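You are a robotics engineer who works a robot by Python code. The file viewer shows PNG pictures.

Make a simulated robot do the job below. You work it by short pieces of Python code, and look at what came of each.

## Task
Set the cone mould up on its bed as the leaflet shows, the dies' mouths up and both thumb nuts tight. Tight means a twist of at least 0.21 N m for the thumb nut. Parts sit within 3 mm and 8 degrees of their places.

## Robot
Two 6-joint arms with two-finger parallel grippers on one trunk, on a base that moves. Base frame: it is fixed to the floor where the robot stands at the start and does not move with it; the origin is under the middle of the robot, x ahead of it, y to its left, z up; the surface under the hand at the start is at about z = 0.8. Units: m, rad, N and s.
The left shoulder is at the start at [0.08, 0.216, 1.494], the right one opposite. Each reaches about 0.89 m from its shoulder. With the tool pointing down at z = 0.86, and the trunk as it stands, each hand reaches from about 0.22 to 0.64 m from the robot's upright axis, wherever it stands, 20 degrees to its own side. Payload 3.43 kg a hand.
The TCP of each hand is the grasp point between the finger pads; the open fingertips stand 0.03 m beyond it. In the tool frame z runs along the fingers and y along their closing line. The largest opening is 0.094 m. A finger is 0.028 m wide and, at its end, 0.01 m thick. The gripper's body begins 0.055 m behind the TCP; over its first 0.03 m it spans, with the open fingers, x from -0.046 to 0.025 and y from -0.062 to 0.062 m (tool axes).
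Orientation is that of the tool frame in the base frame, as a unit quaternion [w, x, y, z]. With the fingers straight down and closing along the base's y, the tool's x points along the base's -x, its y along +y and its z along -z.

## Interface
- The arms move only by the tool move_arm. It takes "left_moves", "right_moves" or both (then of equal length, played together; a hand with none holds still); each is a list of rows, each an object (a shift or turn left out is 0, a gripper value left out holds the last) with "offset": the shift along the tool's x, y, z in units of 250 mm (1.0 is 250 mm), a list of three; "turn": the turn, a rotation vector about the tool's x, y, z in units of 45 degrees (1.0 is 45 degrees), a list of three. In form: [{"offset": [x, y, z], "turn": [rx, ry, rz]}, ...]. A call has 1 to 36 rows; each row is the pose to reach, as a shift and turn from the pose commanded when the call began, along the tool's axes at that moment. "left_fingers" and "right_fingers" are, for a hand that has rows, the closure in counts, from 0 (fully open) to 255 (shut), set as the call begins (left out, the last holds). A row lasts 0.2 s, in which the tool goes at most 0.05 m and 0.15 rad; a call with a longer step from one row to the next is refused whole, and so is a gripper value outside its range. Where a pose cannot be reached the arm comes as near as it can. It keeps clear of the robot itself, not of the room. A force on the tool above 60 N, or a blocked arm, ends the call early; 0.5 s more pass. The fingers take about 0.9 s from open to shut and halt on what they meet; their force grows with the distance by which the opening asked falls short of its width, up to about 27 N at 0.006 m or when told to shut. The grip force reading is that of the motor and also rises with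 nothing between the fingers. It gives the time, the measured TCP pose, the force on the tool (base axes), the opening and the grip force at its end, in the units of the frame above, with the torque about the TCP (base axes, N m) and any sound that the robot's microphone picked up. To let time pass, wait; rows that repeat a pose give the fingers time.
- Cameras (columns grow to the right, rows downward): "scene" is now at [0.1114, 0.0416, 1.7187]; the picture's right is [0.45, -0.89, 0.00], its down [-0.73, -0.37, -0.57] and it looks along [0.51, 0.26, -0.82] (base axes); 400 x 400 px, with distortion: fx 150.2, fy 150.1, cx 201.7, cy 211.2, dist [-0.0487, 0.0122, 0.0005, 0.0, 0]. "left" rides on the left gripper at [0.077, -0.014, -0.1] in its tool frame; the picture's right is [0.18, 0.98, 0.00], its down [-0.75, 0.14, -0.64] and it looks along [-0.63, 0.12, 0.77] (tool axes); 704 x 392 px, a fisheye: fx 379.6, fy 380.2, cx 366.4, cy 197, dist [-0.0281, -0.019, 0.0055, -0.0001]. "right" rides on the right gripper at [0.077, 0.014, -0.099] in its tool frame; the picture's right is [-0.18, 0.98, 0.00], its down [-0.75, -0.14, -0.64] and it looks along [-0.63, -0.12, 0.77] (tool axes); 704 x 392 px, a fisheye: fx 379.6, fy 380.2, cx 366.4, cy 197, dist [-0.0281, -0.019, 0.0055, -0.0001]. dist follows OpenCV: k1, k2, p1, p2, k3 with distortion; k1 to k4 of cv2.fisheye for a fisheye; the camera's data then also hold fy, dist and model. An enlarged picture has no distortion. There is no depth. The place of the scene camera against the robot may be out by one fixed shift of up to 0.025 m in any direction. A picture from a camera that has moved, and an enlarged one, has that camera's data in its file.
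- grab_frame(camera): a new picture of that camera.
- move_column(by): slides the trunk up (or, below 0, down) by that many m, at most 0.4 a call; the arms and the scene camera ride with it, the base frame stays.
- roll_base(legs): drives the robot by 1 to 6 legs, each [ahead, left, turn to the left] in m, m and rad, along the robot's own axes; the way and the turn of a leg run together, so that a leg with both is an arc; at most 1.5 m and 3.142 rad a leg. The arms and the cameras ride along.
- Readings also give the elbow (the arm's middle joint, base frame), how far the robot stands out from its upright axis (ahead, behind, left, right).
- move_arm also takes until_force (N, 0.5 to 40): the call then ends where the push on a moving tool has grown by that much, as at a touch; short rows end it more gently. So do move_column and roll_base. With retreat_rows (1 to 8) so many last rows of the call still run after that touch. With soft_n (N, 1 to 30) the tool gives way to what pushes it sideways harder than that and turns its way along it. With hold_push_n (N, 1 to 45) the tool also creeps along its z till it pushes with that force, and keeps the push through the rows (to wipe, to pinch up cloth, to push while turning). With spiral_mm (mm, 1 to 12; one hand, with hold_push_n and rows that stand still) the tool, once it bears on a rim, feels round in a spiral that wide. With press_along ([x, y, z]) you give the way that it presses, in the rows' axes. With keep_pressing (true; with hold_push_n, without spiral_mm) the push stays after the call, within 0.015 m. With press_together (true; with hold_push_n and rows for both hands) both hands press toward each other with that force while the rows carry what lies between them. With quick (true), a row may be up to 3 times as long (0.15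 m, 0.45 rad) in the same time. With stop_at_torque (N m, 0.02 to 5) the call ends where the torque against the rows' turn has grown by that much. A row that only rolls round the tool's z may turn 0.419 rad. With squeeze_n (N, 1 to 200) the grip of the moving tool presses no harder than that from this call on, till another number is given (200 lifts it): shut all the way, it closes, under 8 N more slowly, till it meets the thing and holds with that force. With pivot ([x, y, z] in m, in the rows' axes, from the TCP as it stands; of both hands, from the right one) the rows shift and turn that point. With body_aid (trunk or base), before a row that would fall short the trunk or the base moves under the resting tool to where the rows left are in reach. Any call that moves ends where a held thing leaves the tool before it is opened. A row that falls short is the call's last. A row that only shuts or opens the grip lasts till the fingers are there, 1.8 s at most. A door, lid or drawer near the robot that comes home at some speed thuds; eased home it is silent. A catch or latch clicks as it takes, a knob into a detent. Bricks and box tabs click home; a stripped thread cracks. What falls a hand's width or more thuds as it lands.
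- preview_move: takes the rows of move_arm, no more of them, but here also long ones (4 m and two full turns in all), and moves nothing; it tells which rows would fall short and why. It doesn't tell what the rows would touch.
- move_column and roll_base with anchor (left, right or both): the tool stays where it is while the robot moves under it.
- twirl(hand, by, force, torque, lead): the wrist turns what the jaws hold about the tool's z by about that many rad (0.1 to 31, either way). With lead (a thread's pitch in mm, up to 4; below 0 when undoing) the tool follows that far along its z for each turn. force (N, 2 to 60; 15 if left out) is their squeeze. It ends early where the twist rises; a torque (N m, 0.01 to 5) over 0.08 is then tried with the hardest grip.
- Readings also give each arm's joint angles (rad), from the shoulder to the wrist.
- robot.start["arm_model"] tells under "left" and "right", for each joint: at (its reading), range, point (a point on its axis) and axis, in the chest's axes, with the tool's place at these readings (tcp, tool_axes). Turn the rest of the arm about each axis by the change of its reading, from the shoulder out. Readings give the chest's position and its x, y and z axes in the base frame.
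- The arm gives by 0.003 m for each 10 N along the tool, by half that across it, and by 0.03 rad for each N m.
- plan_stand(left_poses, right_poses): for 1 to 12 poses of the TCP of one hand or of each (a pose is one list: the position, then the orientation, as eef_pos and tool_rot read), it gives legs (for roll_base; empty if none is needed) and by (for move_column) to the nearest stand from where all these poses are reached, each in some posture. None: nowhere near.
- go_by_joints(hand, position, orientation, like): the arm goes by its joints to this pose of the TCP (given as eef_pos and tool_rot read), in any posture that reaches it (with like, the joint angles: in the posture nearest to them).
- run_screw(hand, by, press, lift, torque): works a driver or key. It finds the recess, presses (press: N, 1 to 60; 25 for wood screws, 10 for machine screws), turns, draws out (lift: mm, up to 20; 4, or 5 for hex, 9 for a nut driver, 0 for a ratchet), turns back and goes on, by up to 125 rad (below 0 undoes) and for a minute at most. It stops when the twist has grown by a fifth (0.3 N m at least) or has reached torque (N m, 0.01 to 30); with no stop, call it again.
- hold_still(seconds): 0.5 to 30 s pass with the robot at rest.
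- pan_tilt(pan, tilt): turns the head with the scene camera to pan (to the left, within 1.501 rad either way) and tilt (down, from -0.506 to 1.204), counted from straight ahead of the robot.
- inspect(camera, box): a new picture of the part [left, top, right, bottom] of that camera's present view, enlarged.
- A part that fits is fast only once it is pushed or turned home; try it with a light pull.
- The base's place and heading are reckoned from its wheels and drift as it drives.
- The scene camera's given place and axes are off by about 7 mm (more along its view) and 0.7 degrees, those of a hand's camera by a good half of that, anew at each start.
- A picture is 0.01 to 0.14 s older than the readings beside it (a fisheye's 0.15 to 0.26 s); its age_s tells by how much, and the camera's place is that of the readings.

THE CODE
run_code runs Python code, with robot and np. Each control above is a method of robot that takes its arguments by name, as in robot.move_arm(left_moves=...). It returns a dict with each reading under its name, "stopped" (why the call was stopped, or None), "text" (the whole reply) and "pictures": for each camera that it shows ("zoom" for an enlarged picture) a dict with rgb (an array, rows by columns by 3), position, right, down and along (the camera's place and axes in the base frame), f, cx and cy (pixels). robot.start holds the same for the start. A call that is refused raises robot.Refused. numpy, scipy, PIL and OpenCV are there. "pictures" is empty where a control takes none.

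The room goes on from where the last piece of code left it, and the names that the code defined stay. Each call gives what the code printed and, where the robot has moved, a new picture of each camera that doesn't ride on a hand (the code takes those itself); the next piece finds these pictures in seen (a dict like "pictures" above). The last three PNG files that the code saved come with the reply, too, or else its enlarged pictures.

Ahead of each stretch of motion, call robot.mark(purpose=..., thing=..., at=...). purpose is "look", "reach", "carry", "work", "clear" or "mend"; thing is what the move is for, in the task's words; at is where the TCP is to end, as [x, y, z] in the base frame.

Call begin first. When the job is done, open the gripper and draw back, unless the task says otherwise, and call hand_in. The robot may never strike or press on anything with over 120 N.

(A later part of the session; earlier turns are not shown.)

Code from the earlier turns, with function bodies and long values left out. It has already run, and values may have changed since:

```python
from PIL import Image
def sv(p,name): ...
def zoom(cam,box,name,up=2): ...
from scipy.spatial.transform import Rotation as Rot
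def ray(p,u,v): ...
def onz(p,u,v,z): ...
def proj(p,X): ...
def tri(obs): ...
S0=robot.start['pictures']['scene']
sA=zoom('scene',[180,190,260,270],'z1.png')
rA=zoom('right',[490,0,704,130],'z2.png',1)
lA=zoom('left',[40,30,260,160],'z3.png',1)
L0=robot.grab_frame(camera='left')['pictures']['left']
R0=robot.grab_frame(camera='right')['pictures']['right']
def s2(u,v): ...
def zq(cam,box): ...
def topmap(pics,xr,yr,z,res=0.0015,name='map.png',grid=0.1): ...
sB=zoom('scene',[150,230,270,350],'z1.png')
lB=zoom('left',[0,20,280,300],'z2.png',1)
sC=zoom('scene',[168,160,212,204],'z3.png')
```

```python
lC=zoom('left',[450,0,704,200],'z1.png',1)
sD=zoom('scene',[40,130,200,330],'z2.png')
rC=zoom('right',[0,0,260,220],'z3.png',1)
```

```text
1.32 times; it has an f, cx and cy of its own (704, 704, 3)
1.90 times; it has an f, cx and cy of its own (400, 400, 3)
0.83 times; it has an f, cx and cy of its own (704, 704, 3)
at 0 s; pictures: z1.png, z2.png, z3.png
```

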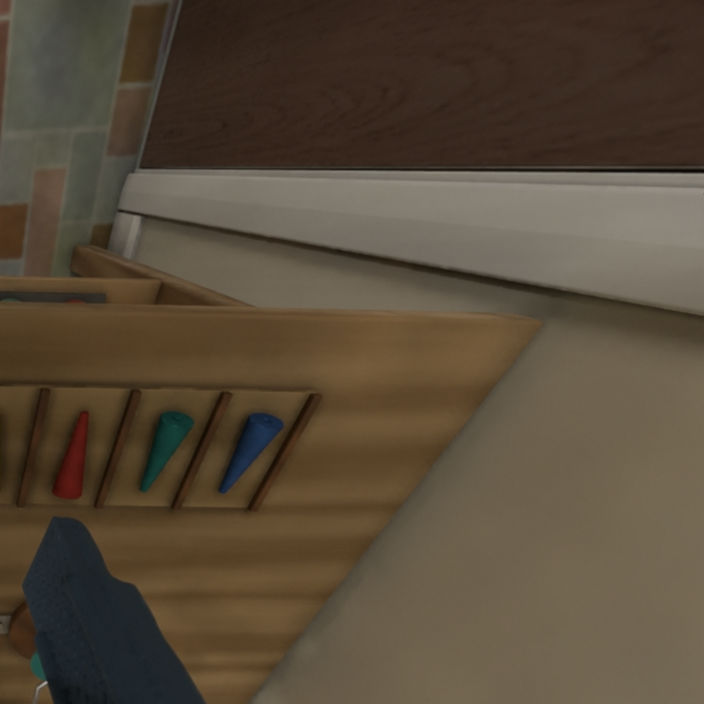

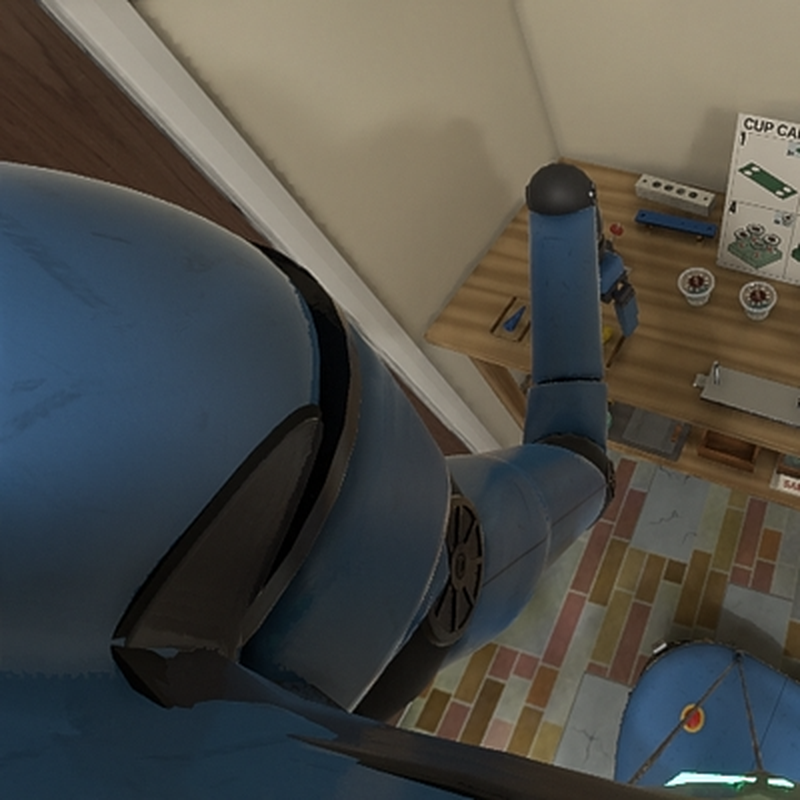

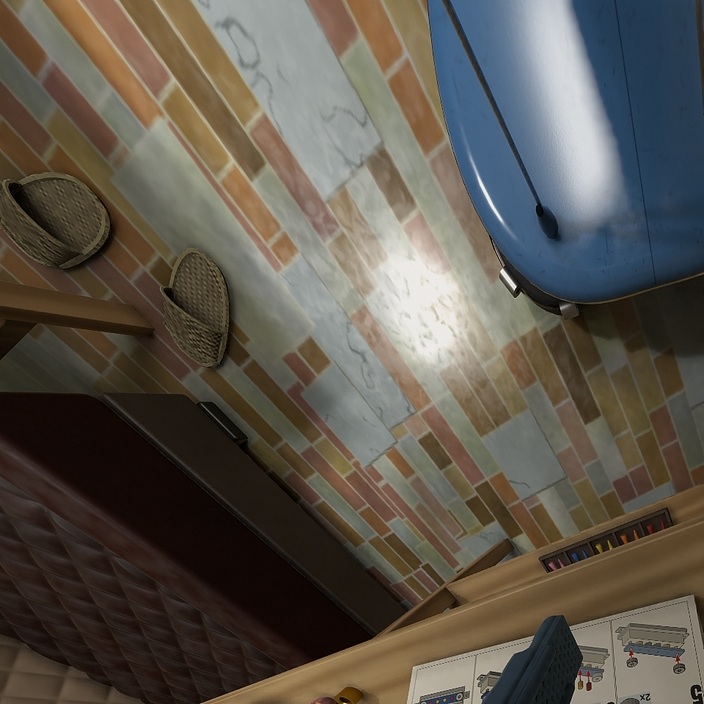

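```python
TH=np.radians(9.5); EA=np.array([np.cos(TH),np.sin(TH),0]); ES=np.array([-np.sin(TH),np.cos(TH),0]); EZ=np.array([0,0,1.])
def T(X): X=np.asarray(X); return np.array([X@EA,X@ES,X[2]])
def W(a,s,z): return a*EA+s*ES+z*EZ
def onplane(p,u,v,n,c):
    o,d=ray(p,u,v); return o+d*(c-o@n)/(d@n)
sE=zq('scene',[275,190,350,265])
br=onz(sE,*s2(437,778),0.795); print('cone BR',T(br),'BL',T(onz(sA,*s2(668,505),0.795)))
print('cone TR',T(onplane(sE,*s2(760,343),ES,br@ES)))
print('nut2',T(onz(sE,*s2(533,663),0.81)))
cl=onz(sC,*s2(564,642),0.795);print('cup BL',T(cl),'TL',T(onplane(sD,*s2(739,114),ES,cl@ES)))
print('corner',T(onz(sD,*s2(560,157),0.795)),T(onz(sD,*s2(424,338),0.795)),T(onz(lC,543,320,0.795)))
def qdown(yaw):  # tool x points to -(cos yaw, sin yaw)
    R=Rot.from_euler('z',yaw)*Rot.from_quat([0,1,0,0]); q=R.as_quat(); return [q[3],q[0],q[1],q[2]]
blk=np.array([0.935,0.62,0.83])
print(robot.plan_stand(left_poses=[list(blk)+qdown(np.radians(4.5-90)),list(W(0.594,0.142,0.92))+qdown(np.radians(9-90))])['text'])
print(robot.plan_stand(left_poses=[list(blk)+qdown(np.radians(4.5-90))])['text'])
```

```text
cone BR [ 0.5629 -0.5757  0.795 ] BL [ 0.5948 -0.1422  0.795 ]
cone TR [ 0.7069 -0.5757  1.074 ]
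nut2 [ 0.6486 -0.6312  0.81  ]
cup BL [0.8755 0.2858 0.795 ] TL [1.0239 0.2858 1.0625]
corner [1.0923 0.7654 0.795 ] [0.526  0.7684 0.795 ] [0.5253 0.8005 0.795 ]
legs: [[0.3, 0.375, 0.0], [0.0, 0.0, -0.524]]
by: -0.1
legs: [[0.3, 0.375, 0.0], [0.0, 0.0, -0.524]]
by: -0.2
at 0 s; pictures: scene, 035_zoom.png
```

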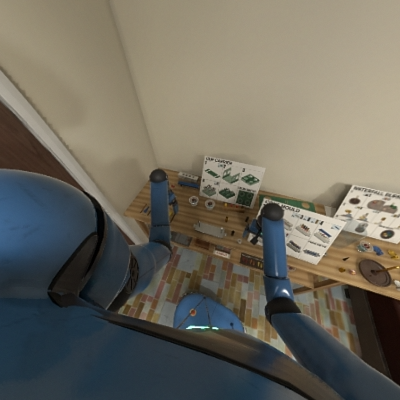

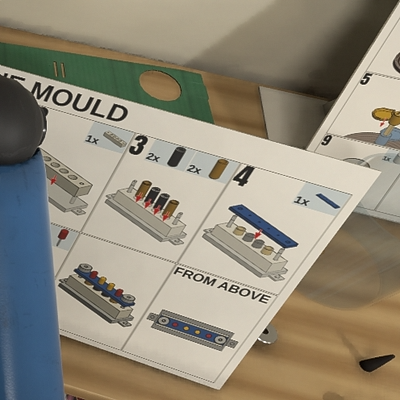

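```python
from scipy.optimize import least_squares
AM=robot.start['arm_model']
def fk(hand,q):
    m=AM[hand]; R=np.eye(3); t=np.zeros(3); pts=[]
    for i in range(7):
        ax=np.array(m['axis'][i]); p=np.array(m['point'][i]); pts.append(R@p+t)
        if np.linalg.norm(ax)<0.1: continue
        Ri=Rot.from_rotvec(ax/np.linalg.norm(ax)*(q[i]-m['at'][i])).as_matrix()
        t=t+R@(p-Ri@p); R=R@Ri
    return R@np.array(m['tcp'])+t, R@np.array(m['tool_axes']).T, pts
IDX=[0,1,3,4,5,6]
def ik(hand,p,Rm,q0=None):
    m=AM[hand]; q=np.array(m['at'] if q0 is None else q0,float); rg=np.array(m['range'])[IDX]
    def f(x):
        q[IDX]=x; a,b,_=fk(hand,q); return np.r_[a-p,0.3*Rot.from_matrix(b@Rm.T).as_rotvec()]
    s=least_squares(f,np.clip(q[IDX],rg[:,0]+1e-3,rg[:,1]-1e-3),bounds=(rg[:,0],rg[:,1])); q[IDX]=s.x
    return q,np.linalg.norm(s.fun)
def Rdown(yaw): return (Rot.from_euler('z',yaw)*Rot.from_quat([0,1,0,0])).as_matrix()
def test(stand,hz,hand,pt,yawT):
    a0,s0,hd=stand; Rb=Rot.from_euler('z',np.radians(hd)).as_matrix()
    p=Rb.T@(W(*pt)-W(a0,s0,hz)); return ik(hand,p,Rb.T@Rdown(TH+np.radians(yawT)))
for stand in [(0.35,0.2,9.5),(0.35,0.22,0),(0.35,0.24,-10)]:
    print(stand)
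    for nm,hand,pt,yw in [('block','left',(1.024,0.457,0.83),-90),('blockup','left',(1.024,0.457,0.92),-90),('plate','left',(0.944,0.43,0.83),-90),('bed','left',(0.594,0.142,0.84),-90),('bedup','left',(0.594,0.142,0.94),-90),('pin','right',(0.81,0.08,0.86),0),('pinup','right',(0.81,0.08,0.94),0),('bedR','right',(0.594,0.22,0.88),0),('bedRup','right',(0.594,0.19,0.96),0),('nut','right',(0.572,-0.065,0.83),0)]:
        ok=[hz for hz in np.arange(1.2,1.51,0.025) if test(stand,hz,hand,pt,yw)[1]<1e-3]
        print('  ',nm,(round(min(ok),3),round(max(ok),3)) if ok else None, test(stand,max(ok) if ok else 1.3,hand,pt,yw)[0].round(2))
```

```text
(0.35, 0.2, 9.5)
   block (np.float64(1.2), np.float64(1.35)) [ 0.07  0.82  0.    0.56  0.   -1.38 -1.64]
   blockup (np.float64(1.25), np.float64(1.45)) [ 0.07  0.85  0.    0.47  0.   -1.32 -1.64]
   plate (np.float64(1.25), np.float64(1.475)) [ 0.03  0.63  0.    0.5   0.   -1.13 -1.6 ]
   bed (np.float64(1.325), np.float64(1.5)) [-1.03 -0.07  0.    1.46  0.   -1.4  -0.54]
   bedup (np.float64(1.425), np.float64(1.5)) [-1.03 -0.1   0.    1.82  0.   -1.72 -0.54]
   pin (np.float64(1.325), np.float64(1.5)) [-0.25  0.13  0.    1.31  0.   -1.43  0.25]
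   pinup (np.float64(1.4), np.float64(1.5)) [-0.25  0.1   0.    1.59  0.   -1.69  0.25]
   bedR (np.float64(1.35), np.float64(1.5)) [-0.96 -0.18  0.    1.7   0.   -1.52  0.96]
   bedRup (np.float64(1.425), np.float64(1.5)) [-0.9  -0.25  0.    2.02  0.   -1.76  0.9 ]
   nut (np.float64(1.275), np.float64(1.5)) [ 0.33 -0.5   0.    1.77 -0.   -1.27 -0.33]
(0.35, 0.22, 0)
   block (np.float64(1.2), np.float64(1.425)) [ 0.23  0.82  0.    0.3   0.   -1.12 -1.64]
   blockup (np.float64(1.3), np.float64(1.5)) [ 0.23  0.73  0.    0.54  0.   -1.27 -1.64]
   plate (np.float64(1.275), np.float64(1.5)) [ 0.19  0.5   0.    0.65  0.   -1.15 -1.59]
   bed (np.float64(1.325), np.float64(1.5)) [-0.97 -0.1   0.    1.5   0.   -1.4  -0.44]
   bedup (np.float64(1.425), np.float64(1.5)) [-0.97 -0.14  0.    1.85  0.   -1.71 -0.44]
   pin (np.float64(1.325), np.float64(1.5)) [-0.37  0.23  0.    1.17  0.   -1.4   0.2 ]
   pinup (np.float64(1.4), np.float64(1.5)) [-0.37  0.19  0.    1.47  0.   -1.67  0.2 ]
   bedR (np.float64(1.35), np.float64(1.5)) [-1.01 -0.14  0.    1.66  0.   -1.53  0.84]
   bedRup (np.float64(1.45), np.float64(1.5)) [-0.94 -0.21  0.    1.98  0.   -1.77  0.77]
   nut (np.float64(1.3), np.float64(1.5)) [ 0.15 -0.41  0.    1.72 -0.   -1.31 -0.32]
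(0.35, 0.24, -10)
   block (np.float64(1.225), np.float64(1.45)) [ 0.42  0.63  0.    0.59  0.   -1.22 -1.65]
   blockup (np.float64(1.325), np.float64(1.5)) [ 0.42  0.55  0.    0.87  0.   -1.42 -1.65]
   plate (np.float64(1.275), np.float64(1.5)) [ 0.37  0.35  0.    0.9   0.   -1.24 -1.6 ]
   bed (np.float64(1.325), np.float64(1.5)) [-0.89 -0.14  0.    1.54  0.   -1.4  -0.34]
   bedup (np.float64(1.425), np.float64(1.5)) [-0.89 -0.18  0.    1.89  0.   -1.71 -0.34]
   pin (np.float64(1.3), np.float64(1.5)) [-0.49  0.36  0.    0.98  0.   -1.34  0.15]
   pinup (np.float64(1.375), np.float64(1.5)) [-0.49  0.3   0.    1.32  0.   -1.62  0.15]
   bedR (np.float64(1.35), np.float64(1.5)) [-1.06 -0.09  0.    1.62  0.   -1.53  0.72]
   bedRup (np.float64(1.45), np.float64(1.5)) [-0.98 -0.15  0.    1.93  0.   -1.78  0.64]
   nut (np.float64(1.3), np.float64(1.5)) [-0.01 -0.29  0.    1.64 -0.   -1.34 -0.33]
at 0 s; pictures: none, as the robot has not moved
```

```python
def plane(p,a,b):
    o,d1=ray(p,*a);_,d2=ray(p,*b);n=np.cross(d1,d2);n/=np.linalg.norm(n);return n,n@o
for nm,sa,sb,la,lb in [('c1',(366,432),(185,645),(417,208),(290,0)),('c2',(366,432),(402,622),(417,208),(248,0)),('c1x',(366,432),(185,645),(417,208),(248,0)),('c2x',(366,432),(402,622),(417,208),(290,0)),('c3',(541,618),(550,652),(240,95),(155,0))]:
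    n,c=plane(sB,s2(*sa),s2(*sb)); print(nm,onplane(lB,*la,n,c),onplane(lB,*lb,n,c))
n,c=plane(lB,(240,95),(155,0)); print('c3 LR',onplane(rC,546,220,n,c),onplane(rC,444,0,n,c))
a=zoom('left',[0,0,330,200],'z1.png',1)
b=zoom('right',[350,0,704,200],'z2.png',1)
```

```text
c1 [0.2245 0.0797 0.2257] [0.1567 0.0866 0.5195]
c2 [0.2102 0.0477 0.1454] [0.151  0.0158 0.4797]
c1x [0.2245 0.0797 0.2257] [0.1839 0.0754 0.5722]
c2x [0.2102 0.0477 0.1454] [ 0.0543 -0.0726  0.2415]
c3 [ 0.1508 -0.2148  0.2172] [ 0.1164 -0.2246  0.3127]
c3 LR [ 0.1641 -0.1558  0.3285] [ 0.1039 -0.1558  0.5415]
0.86 times; it has an f, cx and cy of its own (704, 704, 3)
1.10 times; it has an f, cx and cy of its own (704, 704, 3)
at 0 s; pictures: z1.png, z2.png
```

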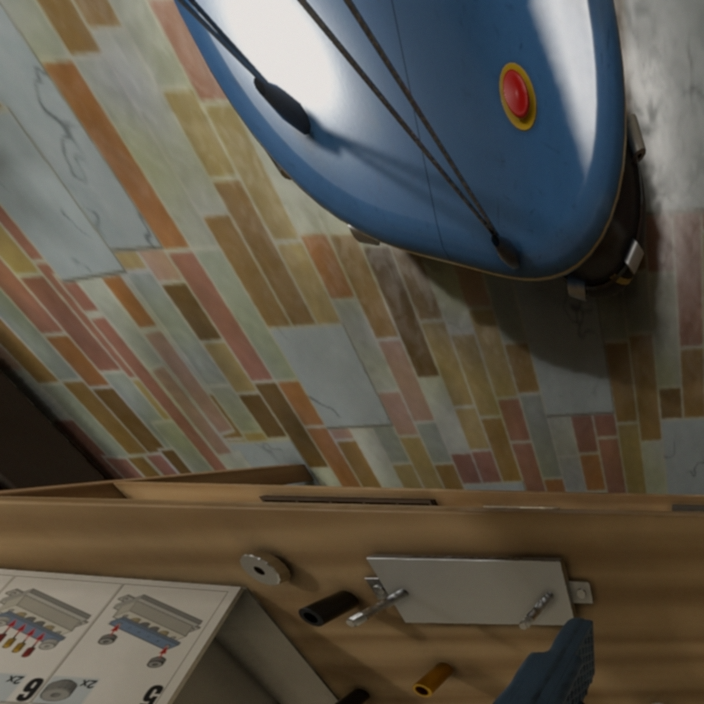

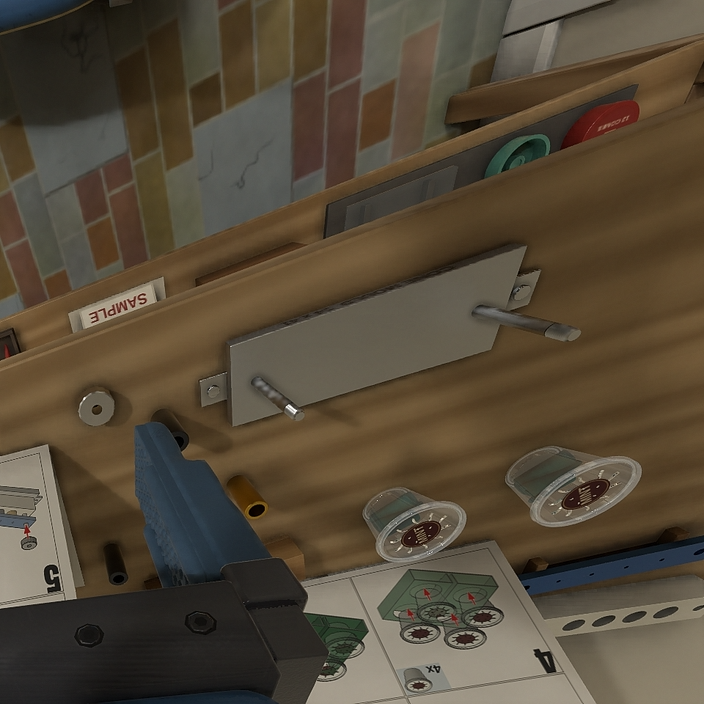

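```python
for stand in [(0.30,0.22,0),(0.30,0.24,-10),(0.30,0.27,-15)]:
    print(stand)
    for nm,hand,pt,yw in [('block','left',(1.024,0.457,0.83),-90),('blockup','left',(1.024,0.457,0.92),-90),('plate','left',(0.944,0.43,0.83),-90),('bed','left',(0.594,0.142,0.84),-90),('bedup','left',(0.594,0.142,0.94),-90),('pin','right',(0.81,0.08,0.86),0),('pinup','right',(0.81,0.08,0.94),0),('bedR','right',(0.594,0.22,0.88),0),('bedRup','right',(0.594,0.19,0.96),0),('nut','right',(0.572,-0.065,0.83),0),('blk2','right',(0.75,-0.09,0.84),0)]:
        ok=[hz for hz in np.arange(1.2,1.51,0.025) if test(stand,hz,hand,pt,yw)[1]<1e-3]
        print('  ',nm,(round(float(min(ok)),3),round(float(max(ok)),3)) if ok else None, test(stand,max(ok) if ok else 1.3,hand,pt,yw)[0].round(2))
    a0,s0,hd=stand
    for f in (0.5,0.75,1):
      for h in ('left','right'):
        print('   carry',f,h,T(W(a0,s0,0)*f+Rot.from_euler('z',np.radians(hd*f)).apply(robot.start[h+'_eef_pos'])))
```

```text
(0.3, 0.22, 0)
   block (1.2, 1.325) [ 0.23  0.89  0.    0.52  0.   -1.4  -1.63]
   blockup (1.225, 1.425) [ 0.23  0.92  0.    0.41  0.   -1.33 -1.63]
   plate (1.225, 1.45) [ 0.19  0.64  0.    0.57  0.   -1.21 -1.59]
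   bed (1.325, 1.5) [-0.83 -0.04  0.    1.43  0.   -1.4  -0.58]
   bedup (1.425, 1.5) [-0.83 -0.07  0.    1.79  0.   -1.71 -0.58]
   pin (1.3, 1.5) [-0.35  0.41  0.    0.91  0.   -1.31  0.18]
   pinup (1.375, 1.5) [-0.35  0.34  0.    1.26  0.   -1.61  0.18]
   bedR (1.35, 1.5) [-0.9  -0.04  0.    1.57  0.   -1.52  0.73]
   bedRup (1.45, 1.5) [-0.83 -0.1   0.    1.88  0.   -1.78  0.66]
   nut (1.3, 1.5) [ 0.09 -0.28  0.    1.63 -0.   -1.35 -0.25]
   blk2 (1.3, 1.5) [ 0.04  0.22  0.    1.12 -0.   -1.34 -0.2 ]
   carry 0.5 left [0.6841 0.4899 1.0507]
   carry 0.5 right [0.639  0.0088 1.0507]
   carry 0.75 left [0.7591 0.5449 1.0507]
   carry 0.75 right [0.714  0.0638 1.0507]
   carry 1 left [0.8341 0.5999 1.0507]
   carry 1 right [0.789  0.1188 1.0507]
(0.3, 0.24, -10)
   block (1.2, 1.4) [ 0.41  0.9   0.    0.24  0.   -1.14 -1.64]
   blockup (1.275, 1.475) [ 0.41  0.78  0.    0.52  0.   -1.3  -1.64]
   plate (1.25, 1.5) [ 0.37  0.63  0.    0.41  0.   -1.04 -1.6 ]
   bed (1.325, 1.5) [-0.74 -0.09  0.    1.49  0.   -1.4  -0.49]
   bedup (1.425, 1.5) [-0.74 -0.12  0.    1.84  0.   -1.71 -0.49]
   pin (1.275, 1.5) [-0.48  0.59  0.    0.6   0.   -1.18  0.14]
   pinup (1.35, 1.5) [-0.48  0.46  0.    1.07  0.   -1.54  0.14]
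   bedR (1.35, 1.5) [-0.97  0.02  0.    1.5   0.   -1.52  0.63]
   bedRup (1.45, 1.5) [-0.89 -0.04  0.    1.81  0.   -1.78  0.55]
   nut (1.3, 1.5) [-0.07 -0.17  0.    1.53  0.   -1.36 -0.27]
   blk2 (1.275, 1.5) [-0.12  0.37  0.    0.89  0.   -1.26 -0.22]
   carry 0.5 left [0.7152 0.4519 1.0507]
   carry 0.5 right [ 0.6283 -0.0234  1.0507]
   carry 0.75 left [0.8041 0.4869 1.0507]
   carry 0.75 right [0.6966 0.0158 1.0507]
   carry 1 left [0.892  0.5213 1.0507]
   carry 1 right [0.764  0.0554 1.0507]
(0.3, 0.27, -15)
   block (1.2, 1.425) [ 0.47  0.86  0.    0.22 -0.   -1.08 -1.61]
   blockup (1.3, 1.5) [ 0.47  0.74  0.    0.52 -0.   -1.26 -1.61]
   plate (1.275, 1.5) [ 0.42  0.51  0.    0.63  0.   -1.14 -1.56]
   bed (1.325, 1.5) [-0.72 -0.07  0.    1.46  0.   -1.4  -0.43]
   bedup (1.425, 1.5) [-0.72 -0.1   0.    1.82  0.   -1.72 -0.43]
   pin (1.25, 1.5) [-0.5   0.78  0.    0.22  0.   -1.    0.07]
   pinup (1.35, 1.5) [-0.5   0.53  0.    0.97  0.   -1.5   0.07]
   bedR (1.35, 1.5) [-0.95  0.02  0.    1.5   0.   -1.52  0.52]
   bedRup (1.425, 1.5) [-0.88 -0.03  0.    1.8   0.   -1.78  0.45]
   nut (1.3, 1.5) [-0.08 -0.09  0.    1.46  0.   -1.37 -0.35]
   blk2 (1.275, 1.5) [-0.15  0.49  0.    0.69  0.   -1.19 -0.27]
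   carry 0.5 left [0.7291 0.4419 1.0507]
   carry 0.5 right [ 0.6216 -0.0292  1.0507]
   carry 0.75 left [0.823  0.4709 1.0507]
   carry 0.75 right [0.6849 0.0078 1.0507]
   carry 1 left [0.9142 0.4987 1.0507]
   carry 1 right [0.7462 0.0457 1.0507]
at 0 s; pictures: none, as the robot has not moved
```

```python
def Rq(q): return Rot.from_quat([q[1],q[2],q[3],q[0]]).as_matrix()
def look(cam,X,half,name=None,up=1,full=None):
    p=full or robot.grab_frame(camera=cam)['pictures'][cam]
    u,v=proj(p,np.array(X,float))[0]; h,w=p['rgb'].shape[:2]
    u=np.clip(u,half,w-half);v=np.clip(v,half,h-half)
    z=zq(cam,[u-half,v-half,u+half,v+half])
    if name:
        im=Image.fromarray(z['rgb']); im.resize((im.width*up,im.height*up),Image.LANCZOS).save(name)
    return z
ST0=robot.start
P0={}
for cam,full,h in (('left',L0,45),('right',R0,45),('scene',S0,20)):
    for nm,X in (('R',[0.577,0.155,0.835]),('L',[0.55,0.32,0.835])):
        P0[cam,nm]=look(cam,X,h,full=full)
def mosaic(ps,name,size=704,cols=2):
    ims=[np.array(Image.fromarray(p['rgb'] if isinstance(p,dict) else p).resize((size,size),Image.LANCZOS)) for p in ps]
    while len(ims)%cols: ims.append(np.zeros_like(ims[0]))
    Image.fromarray(np.vstack([np.hstack(ims[i:i+cols]) for i in range(0,len(ims),cols)])).save(name)
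mosaic([P0['left','R'],P0['left','L']],'z1.png');mosaic([P0['right','R'],P0['right','L']],'z2.png')
a=zoom('right',[0,195,125,320],'z3.png',1)
```

```text
1.89 times; it has an f, cx and cy of its own (704, 704, 3)
at 0 s; pictures: z1.png, z2.png, z3.png
```

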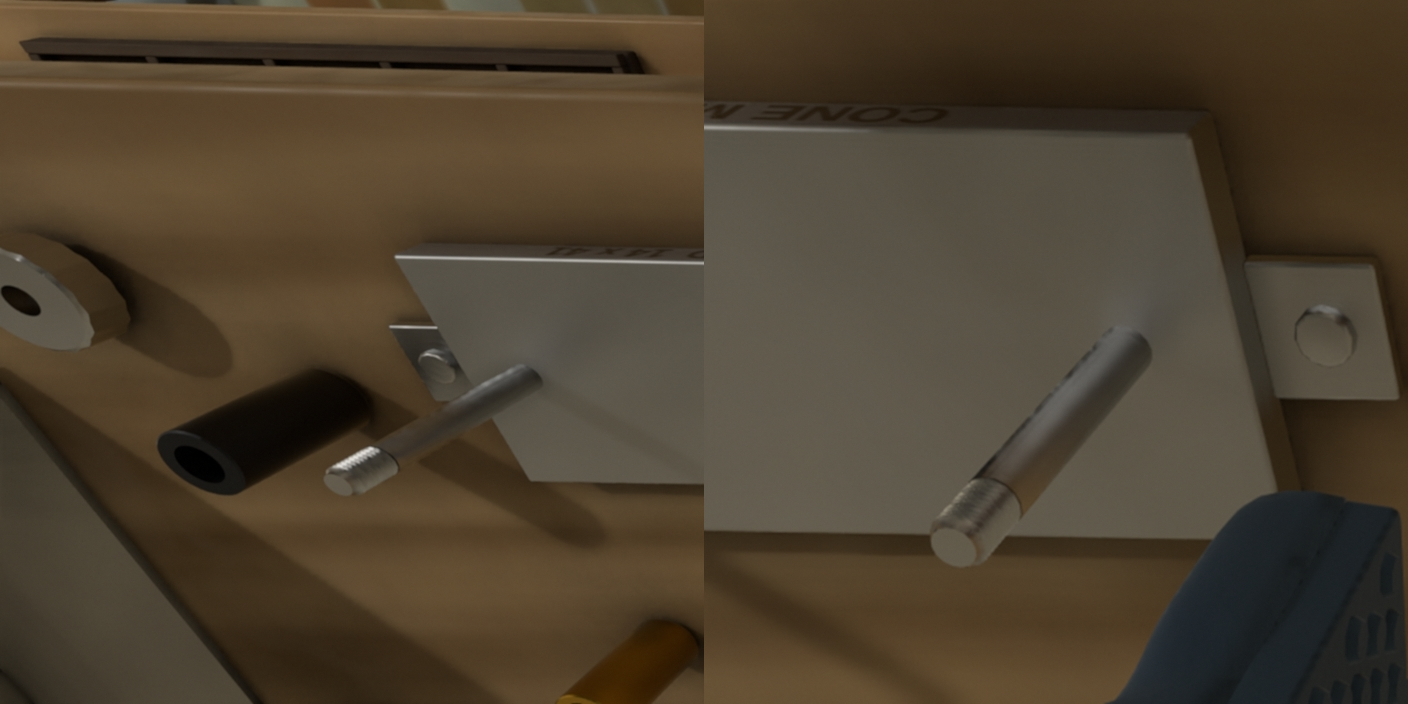

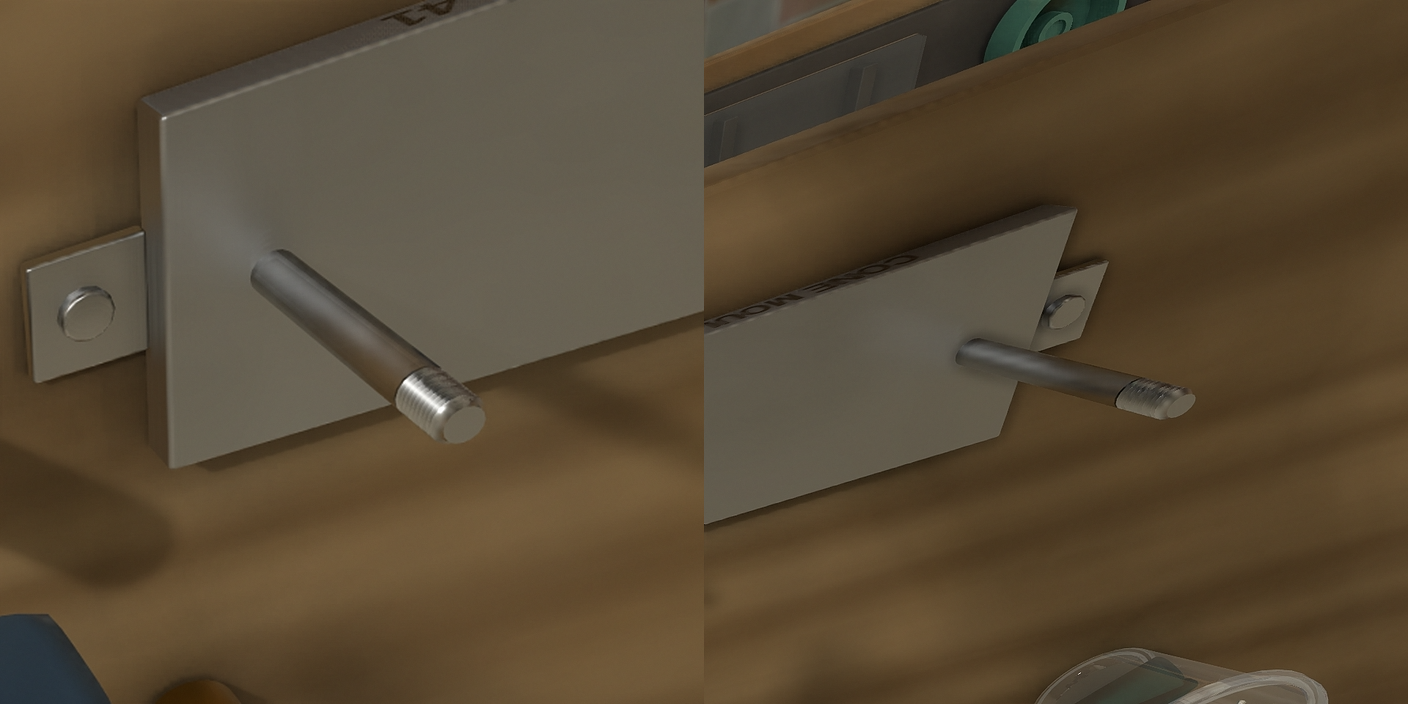

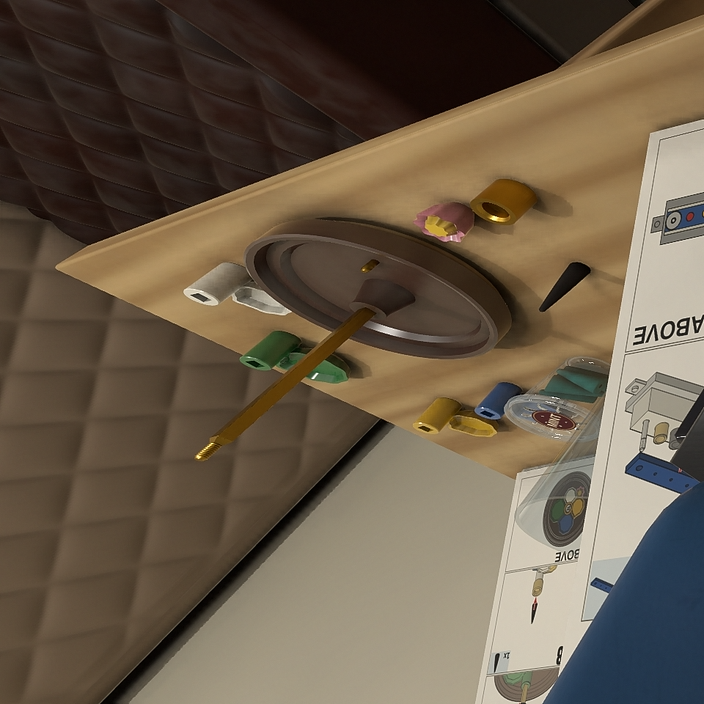

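```python
ST=dict(robot.start)
def upd(r,verbose=True):
    ST.update({k:v for k,v in r.items() if k not in('pictures','text')})
    if verbose:
        print('t',r.get('t'),'stopped:',r['stopped'])
        for h in ('left','right'):
            if h+'_eef_pos' in r: print(' ',h,r[h+'_eef_pos'],'T',T(r[h+'_eef_pos']),'F',r[h+'_contact_force'],'M',r[h+'_torque'],'open',r[h+'_opening'],'grip',r[h+'_grip_force'])
    return r
robot.mark(purpose='reach',thing='die block of the cone mould',at=[0.935,0.62,0.83])
r=upd(robot.roll_base(legs=[[0.230,0.307,-0.1745]])); print(r['text'])
```

```text
t 2.6 stopped: None
  left [0.7953, 0.6634, 1.0487] T [0.8939 0.523  1.0487] F [0.3, 0.4, -0.3] M [0.01, 0.06, -0.04] open 0.0938 grip 0.0
  right [0.746, 0.1845, 1.0497] T [0.7662 0.0588 1.0497] F [0.4, 0.4, 0.1] M [-0.03, 0.01, 0.01] open 0.0942 grip 0.1
t: 2.6
left_eef_pos: [0.7953, 0.6634, 1.0487]
left_tool_rot: [-0.002, 0.085, 0.996, 0.0]
left_contact_force: [0.3, 0.4, -0.3]
left_torque: [0.01, 0.06, -0.04]
left_opening: 0.0938
left_grip_force: 0.0
left_joint angles: [0.571, 0.328, 0.0, 1.653, 0.0, -1.981, -0.571]
left_elbow: [0.5107, 0.5448, 1.162]
right_eef_pos: [0.746, 0.1845, 1.0497]
right_tool_rot: [-0.001, 0.086, 0.996, -0.002]
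right_contact_force: [0.4, 0.4, 0.1]
right_torque: [-0.03, 0.01, 0.01]
right_opening: 0.0942
right_grip_force: 0.1
right_joint angles: [-0.438, 0.342, 0.0, 1.632, 0.0, -1.974, 0.438]
right_elbow: [0.4477, 0.1018, 1.1654]
trunk travel left (down, up): [-0.826, 0.014]
robot x, y, heading: [0.2551, 0.2884, -0.166]
stands out: [0.553, 0.4, 0.527, 0.338]
chest position: [0.258, 0.288, 1.4941]
chest axes: [[0.9856, -0.1692, -0.002], [0.1692, 0.9856, -0.002], [0.0023, 0.0017, 1.0]]
head pan, tilt: [0.473, 0.962]
at 3 s; pictures: scene
```

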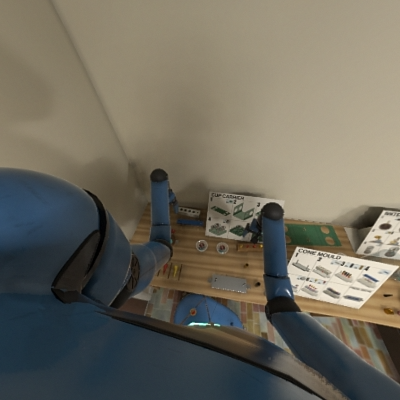

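```python
ST1=dict(ST)
a=zq('scene',[283,243,343,303]); b=zq('scene',[325,250,390,315])
mosaic([a,b],'z1.png',800)
c=zq('scene',[310,210,400,300]); d=zq('scene',[165,190,215,240])
mosaic([c,d],'z2.png',800)
L1=robot.grab_frame(camera='left')['pictures']['left'];R1=robot.grab_frame(camera='right')['pictures']['right'];S1=robot.grab_frame(camera='scene')['pictures']['scene']
Image.fromarray(np.hstack([L1['rgb'],R1['rgb']])).save('z3.png')
print(robot.grab_frame(camera='left').keys())
```

```text
dict_keys(['stopped', 'text', 'taken', 'pictures'])
at 3 s; pictures: z1.png, z2.png, z3.png
```

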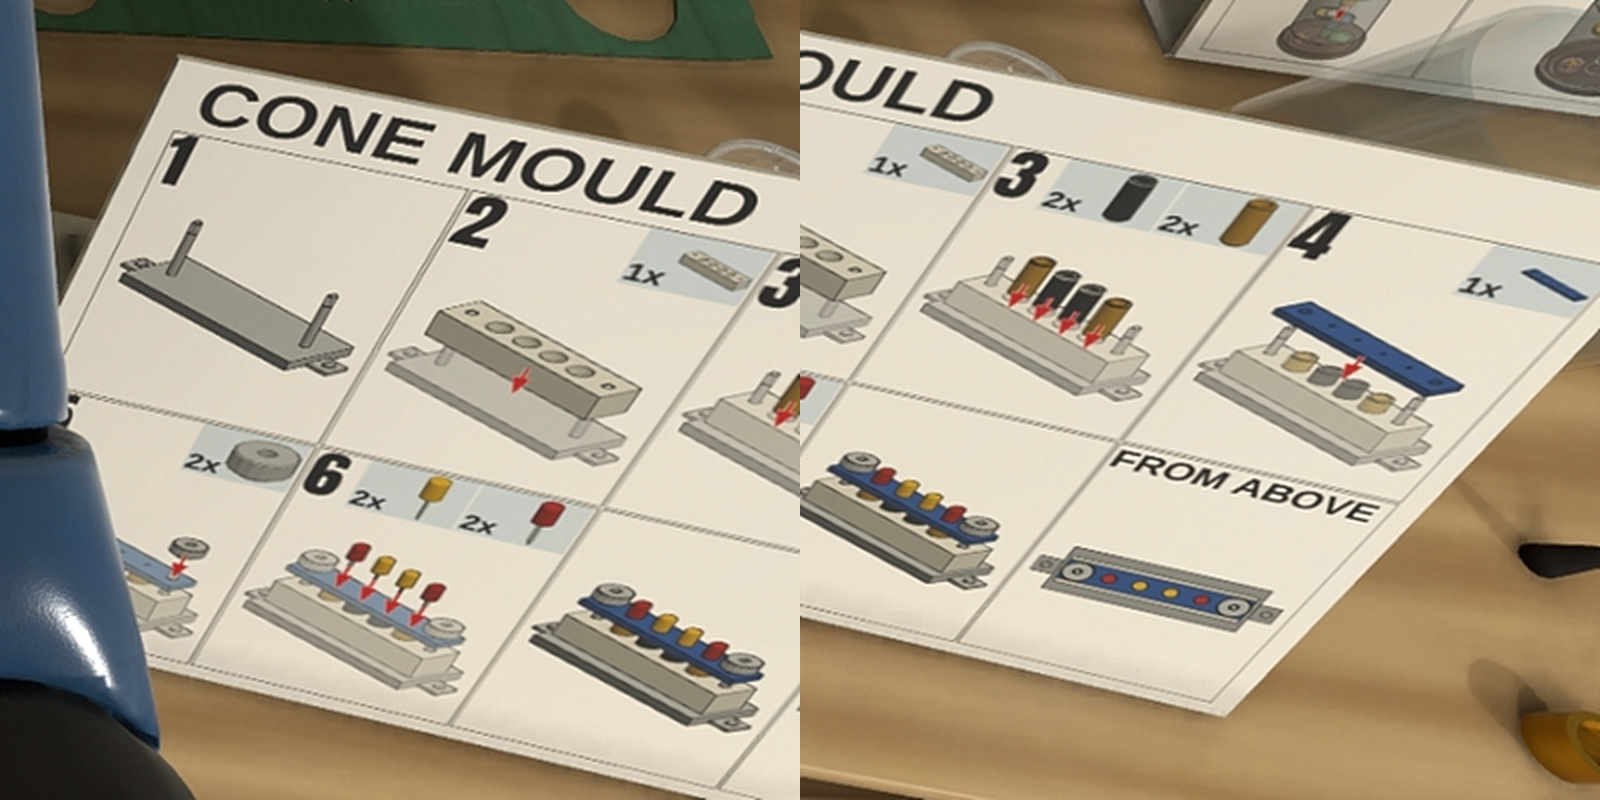

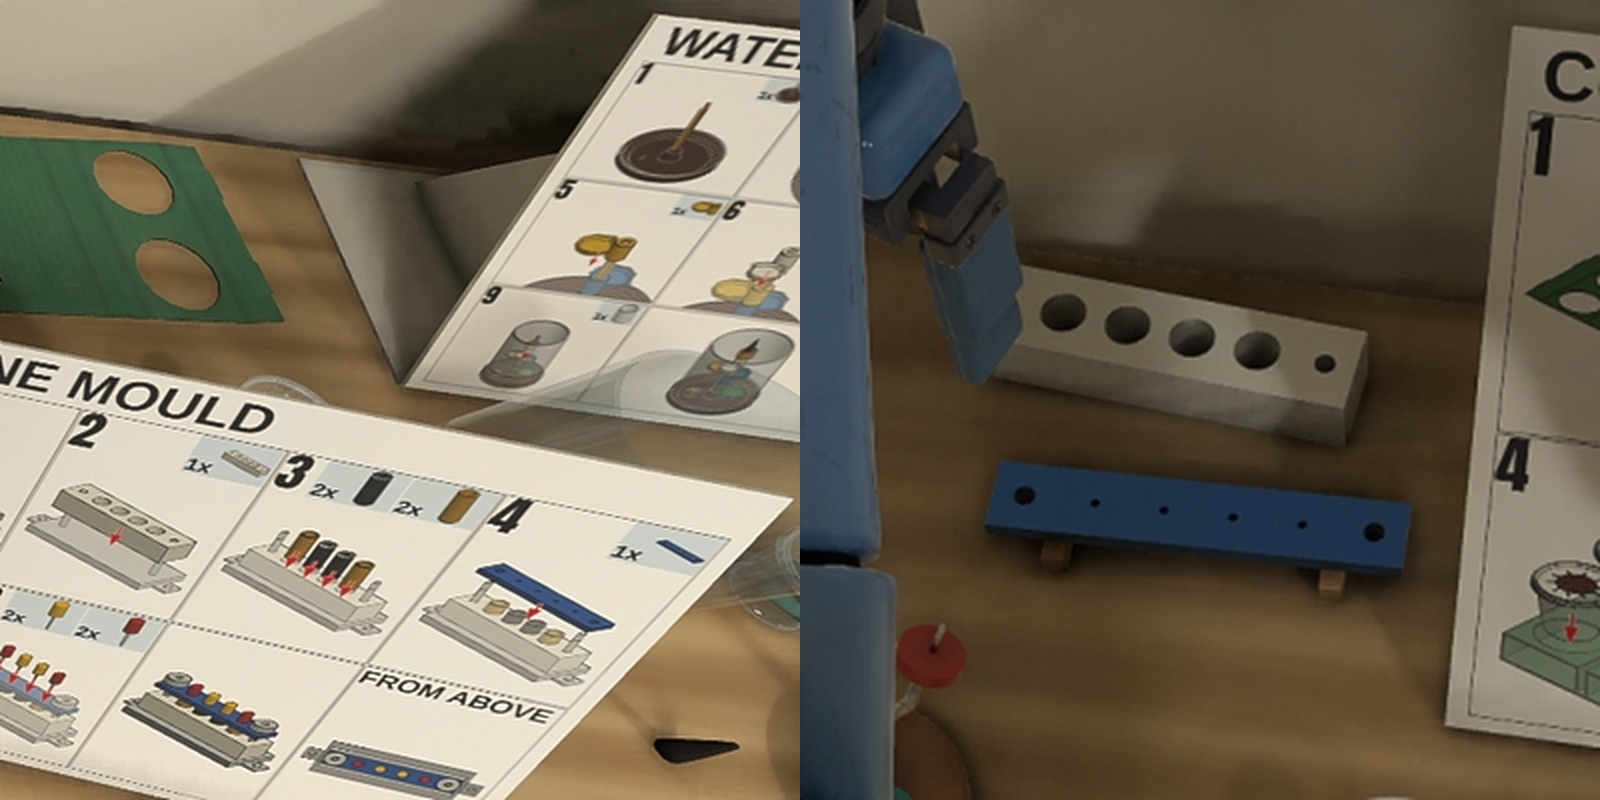

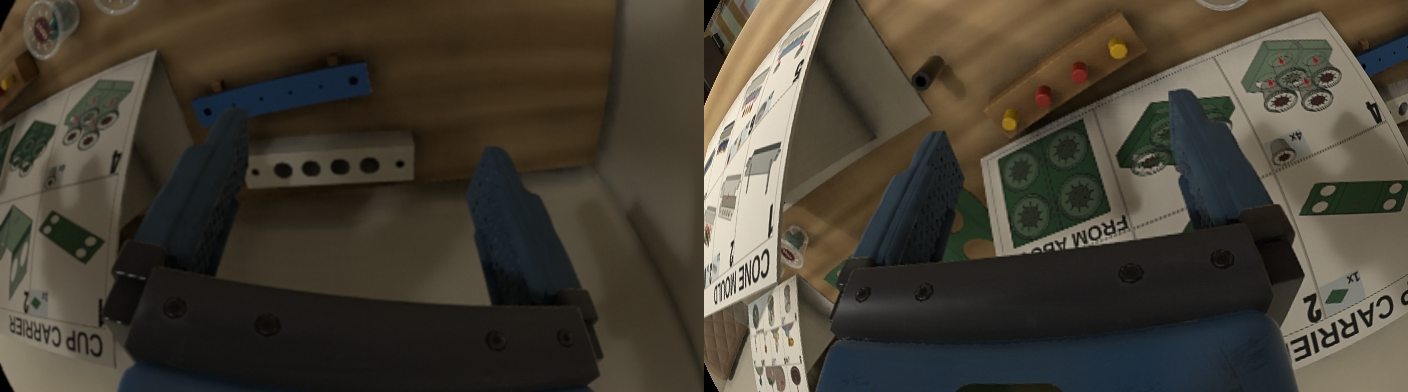

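```python
rD=zoom('right',[50,150,190,290],'z1.png',1)
lD=zoom('left',[235,70,425,260],'z2.png',1)
c=zq('scene',[140,235,200,295]); d=zq('scene',[205,250,275,320])
mosaic([c,d],'z3.png',800)
```

```text
2.66 times; it has an f, cx and cy of its own (704, 704, 3)
3.42 times; it has an f, cx and cy of its own (704, 704, 3)
at 3 s; pictures: z1.png, z2.png, z3.png
```

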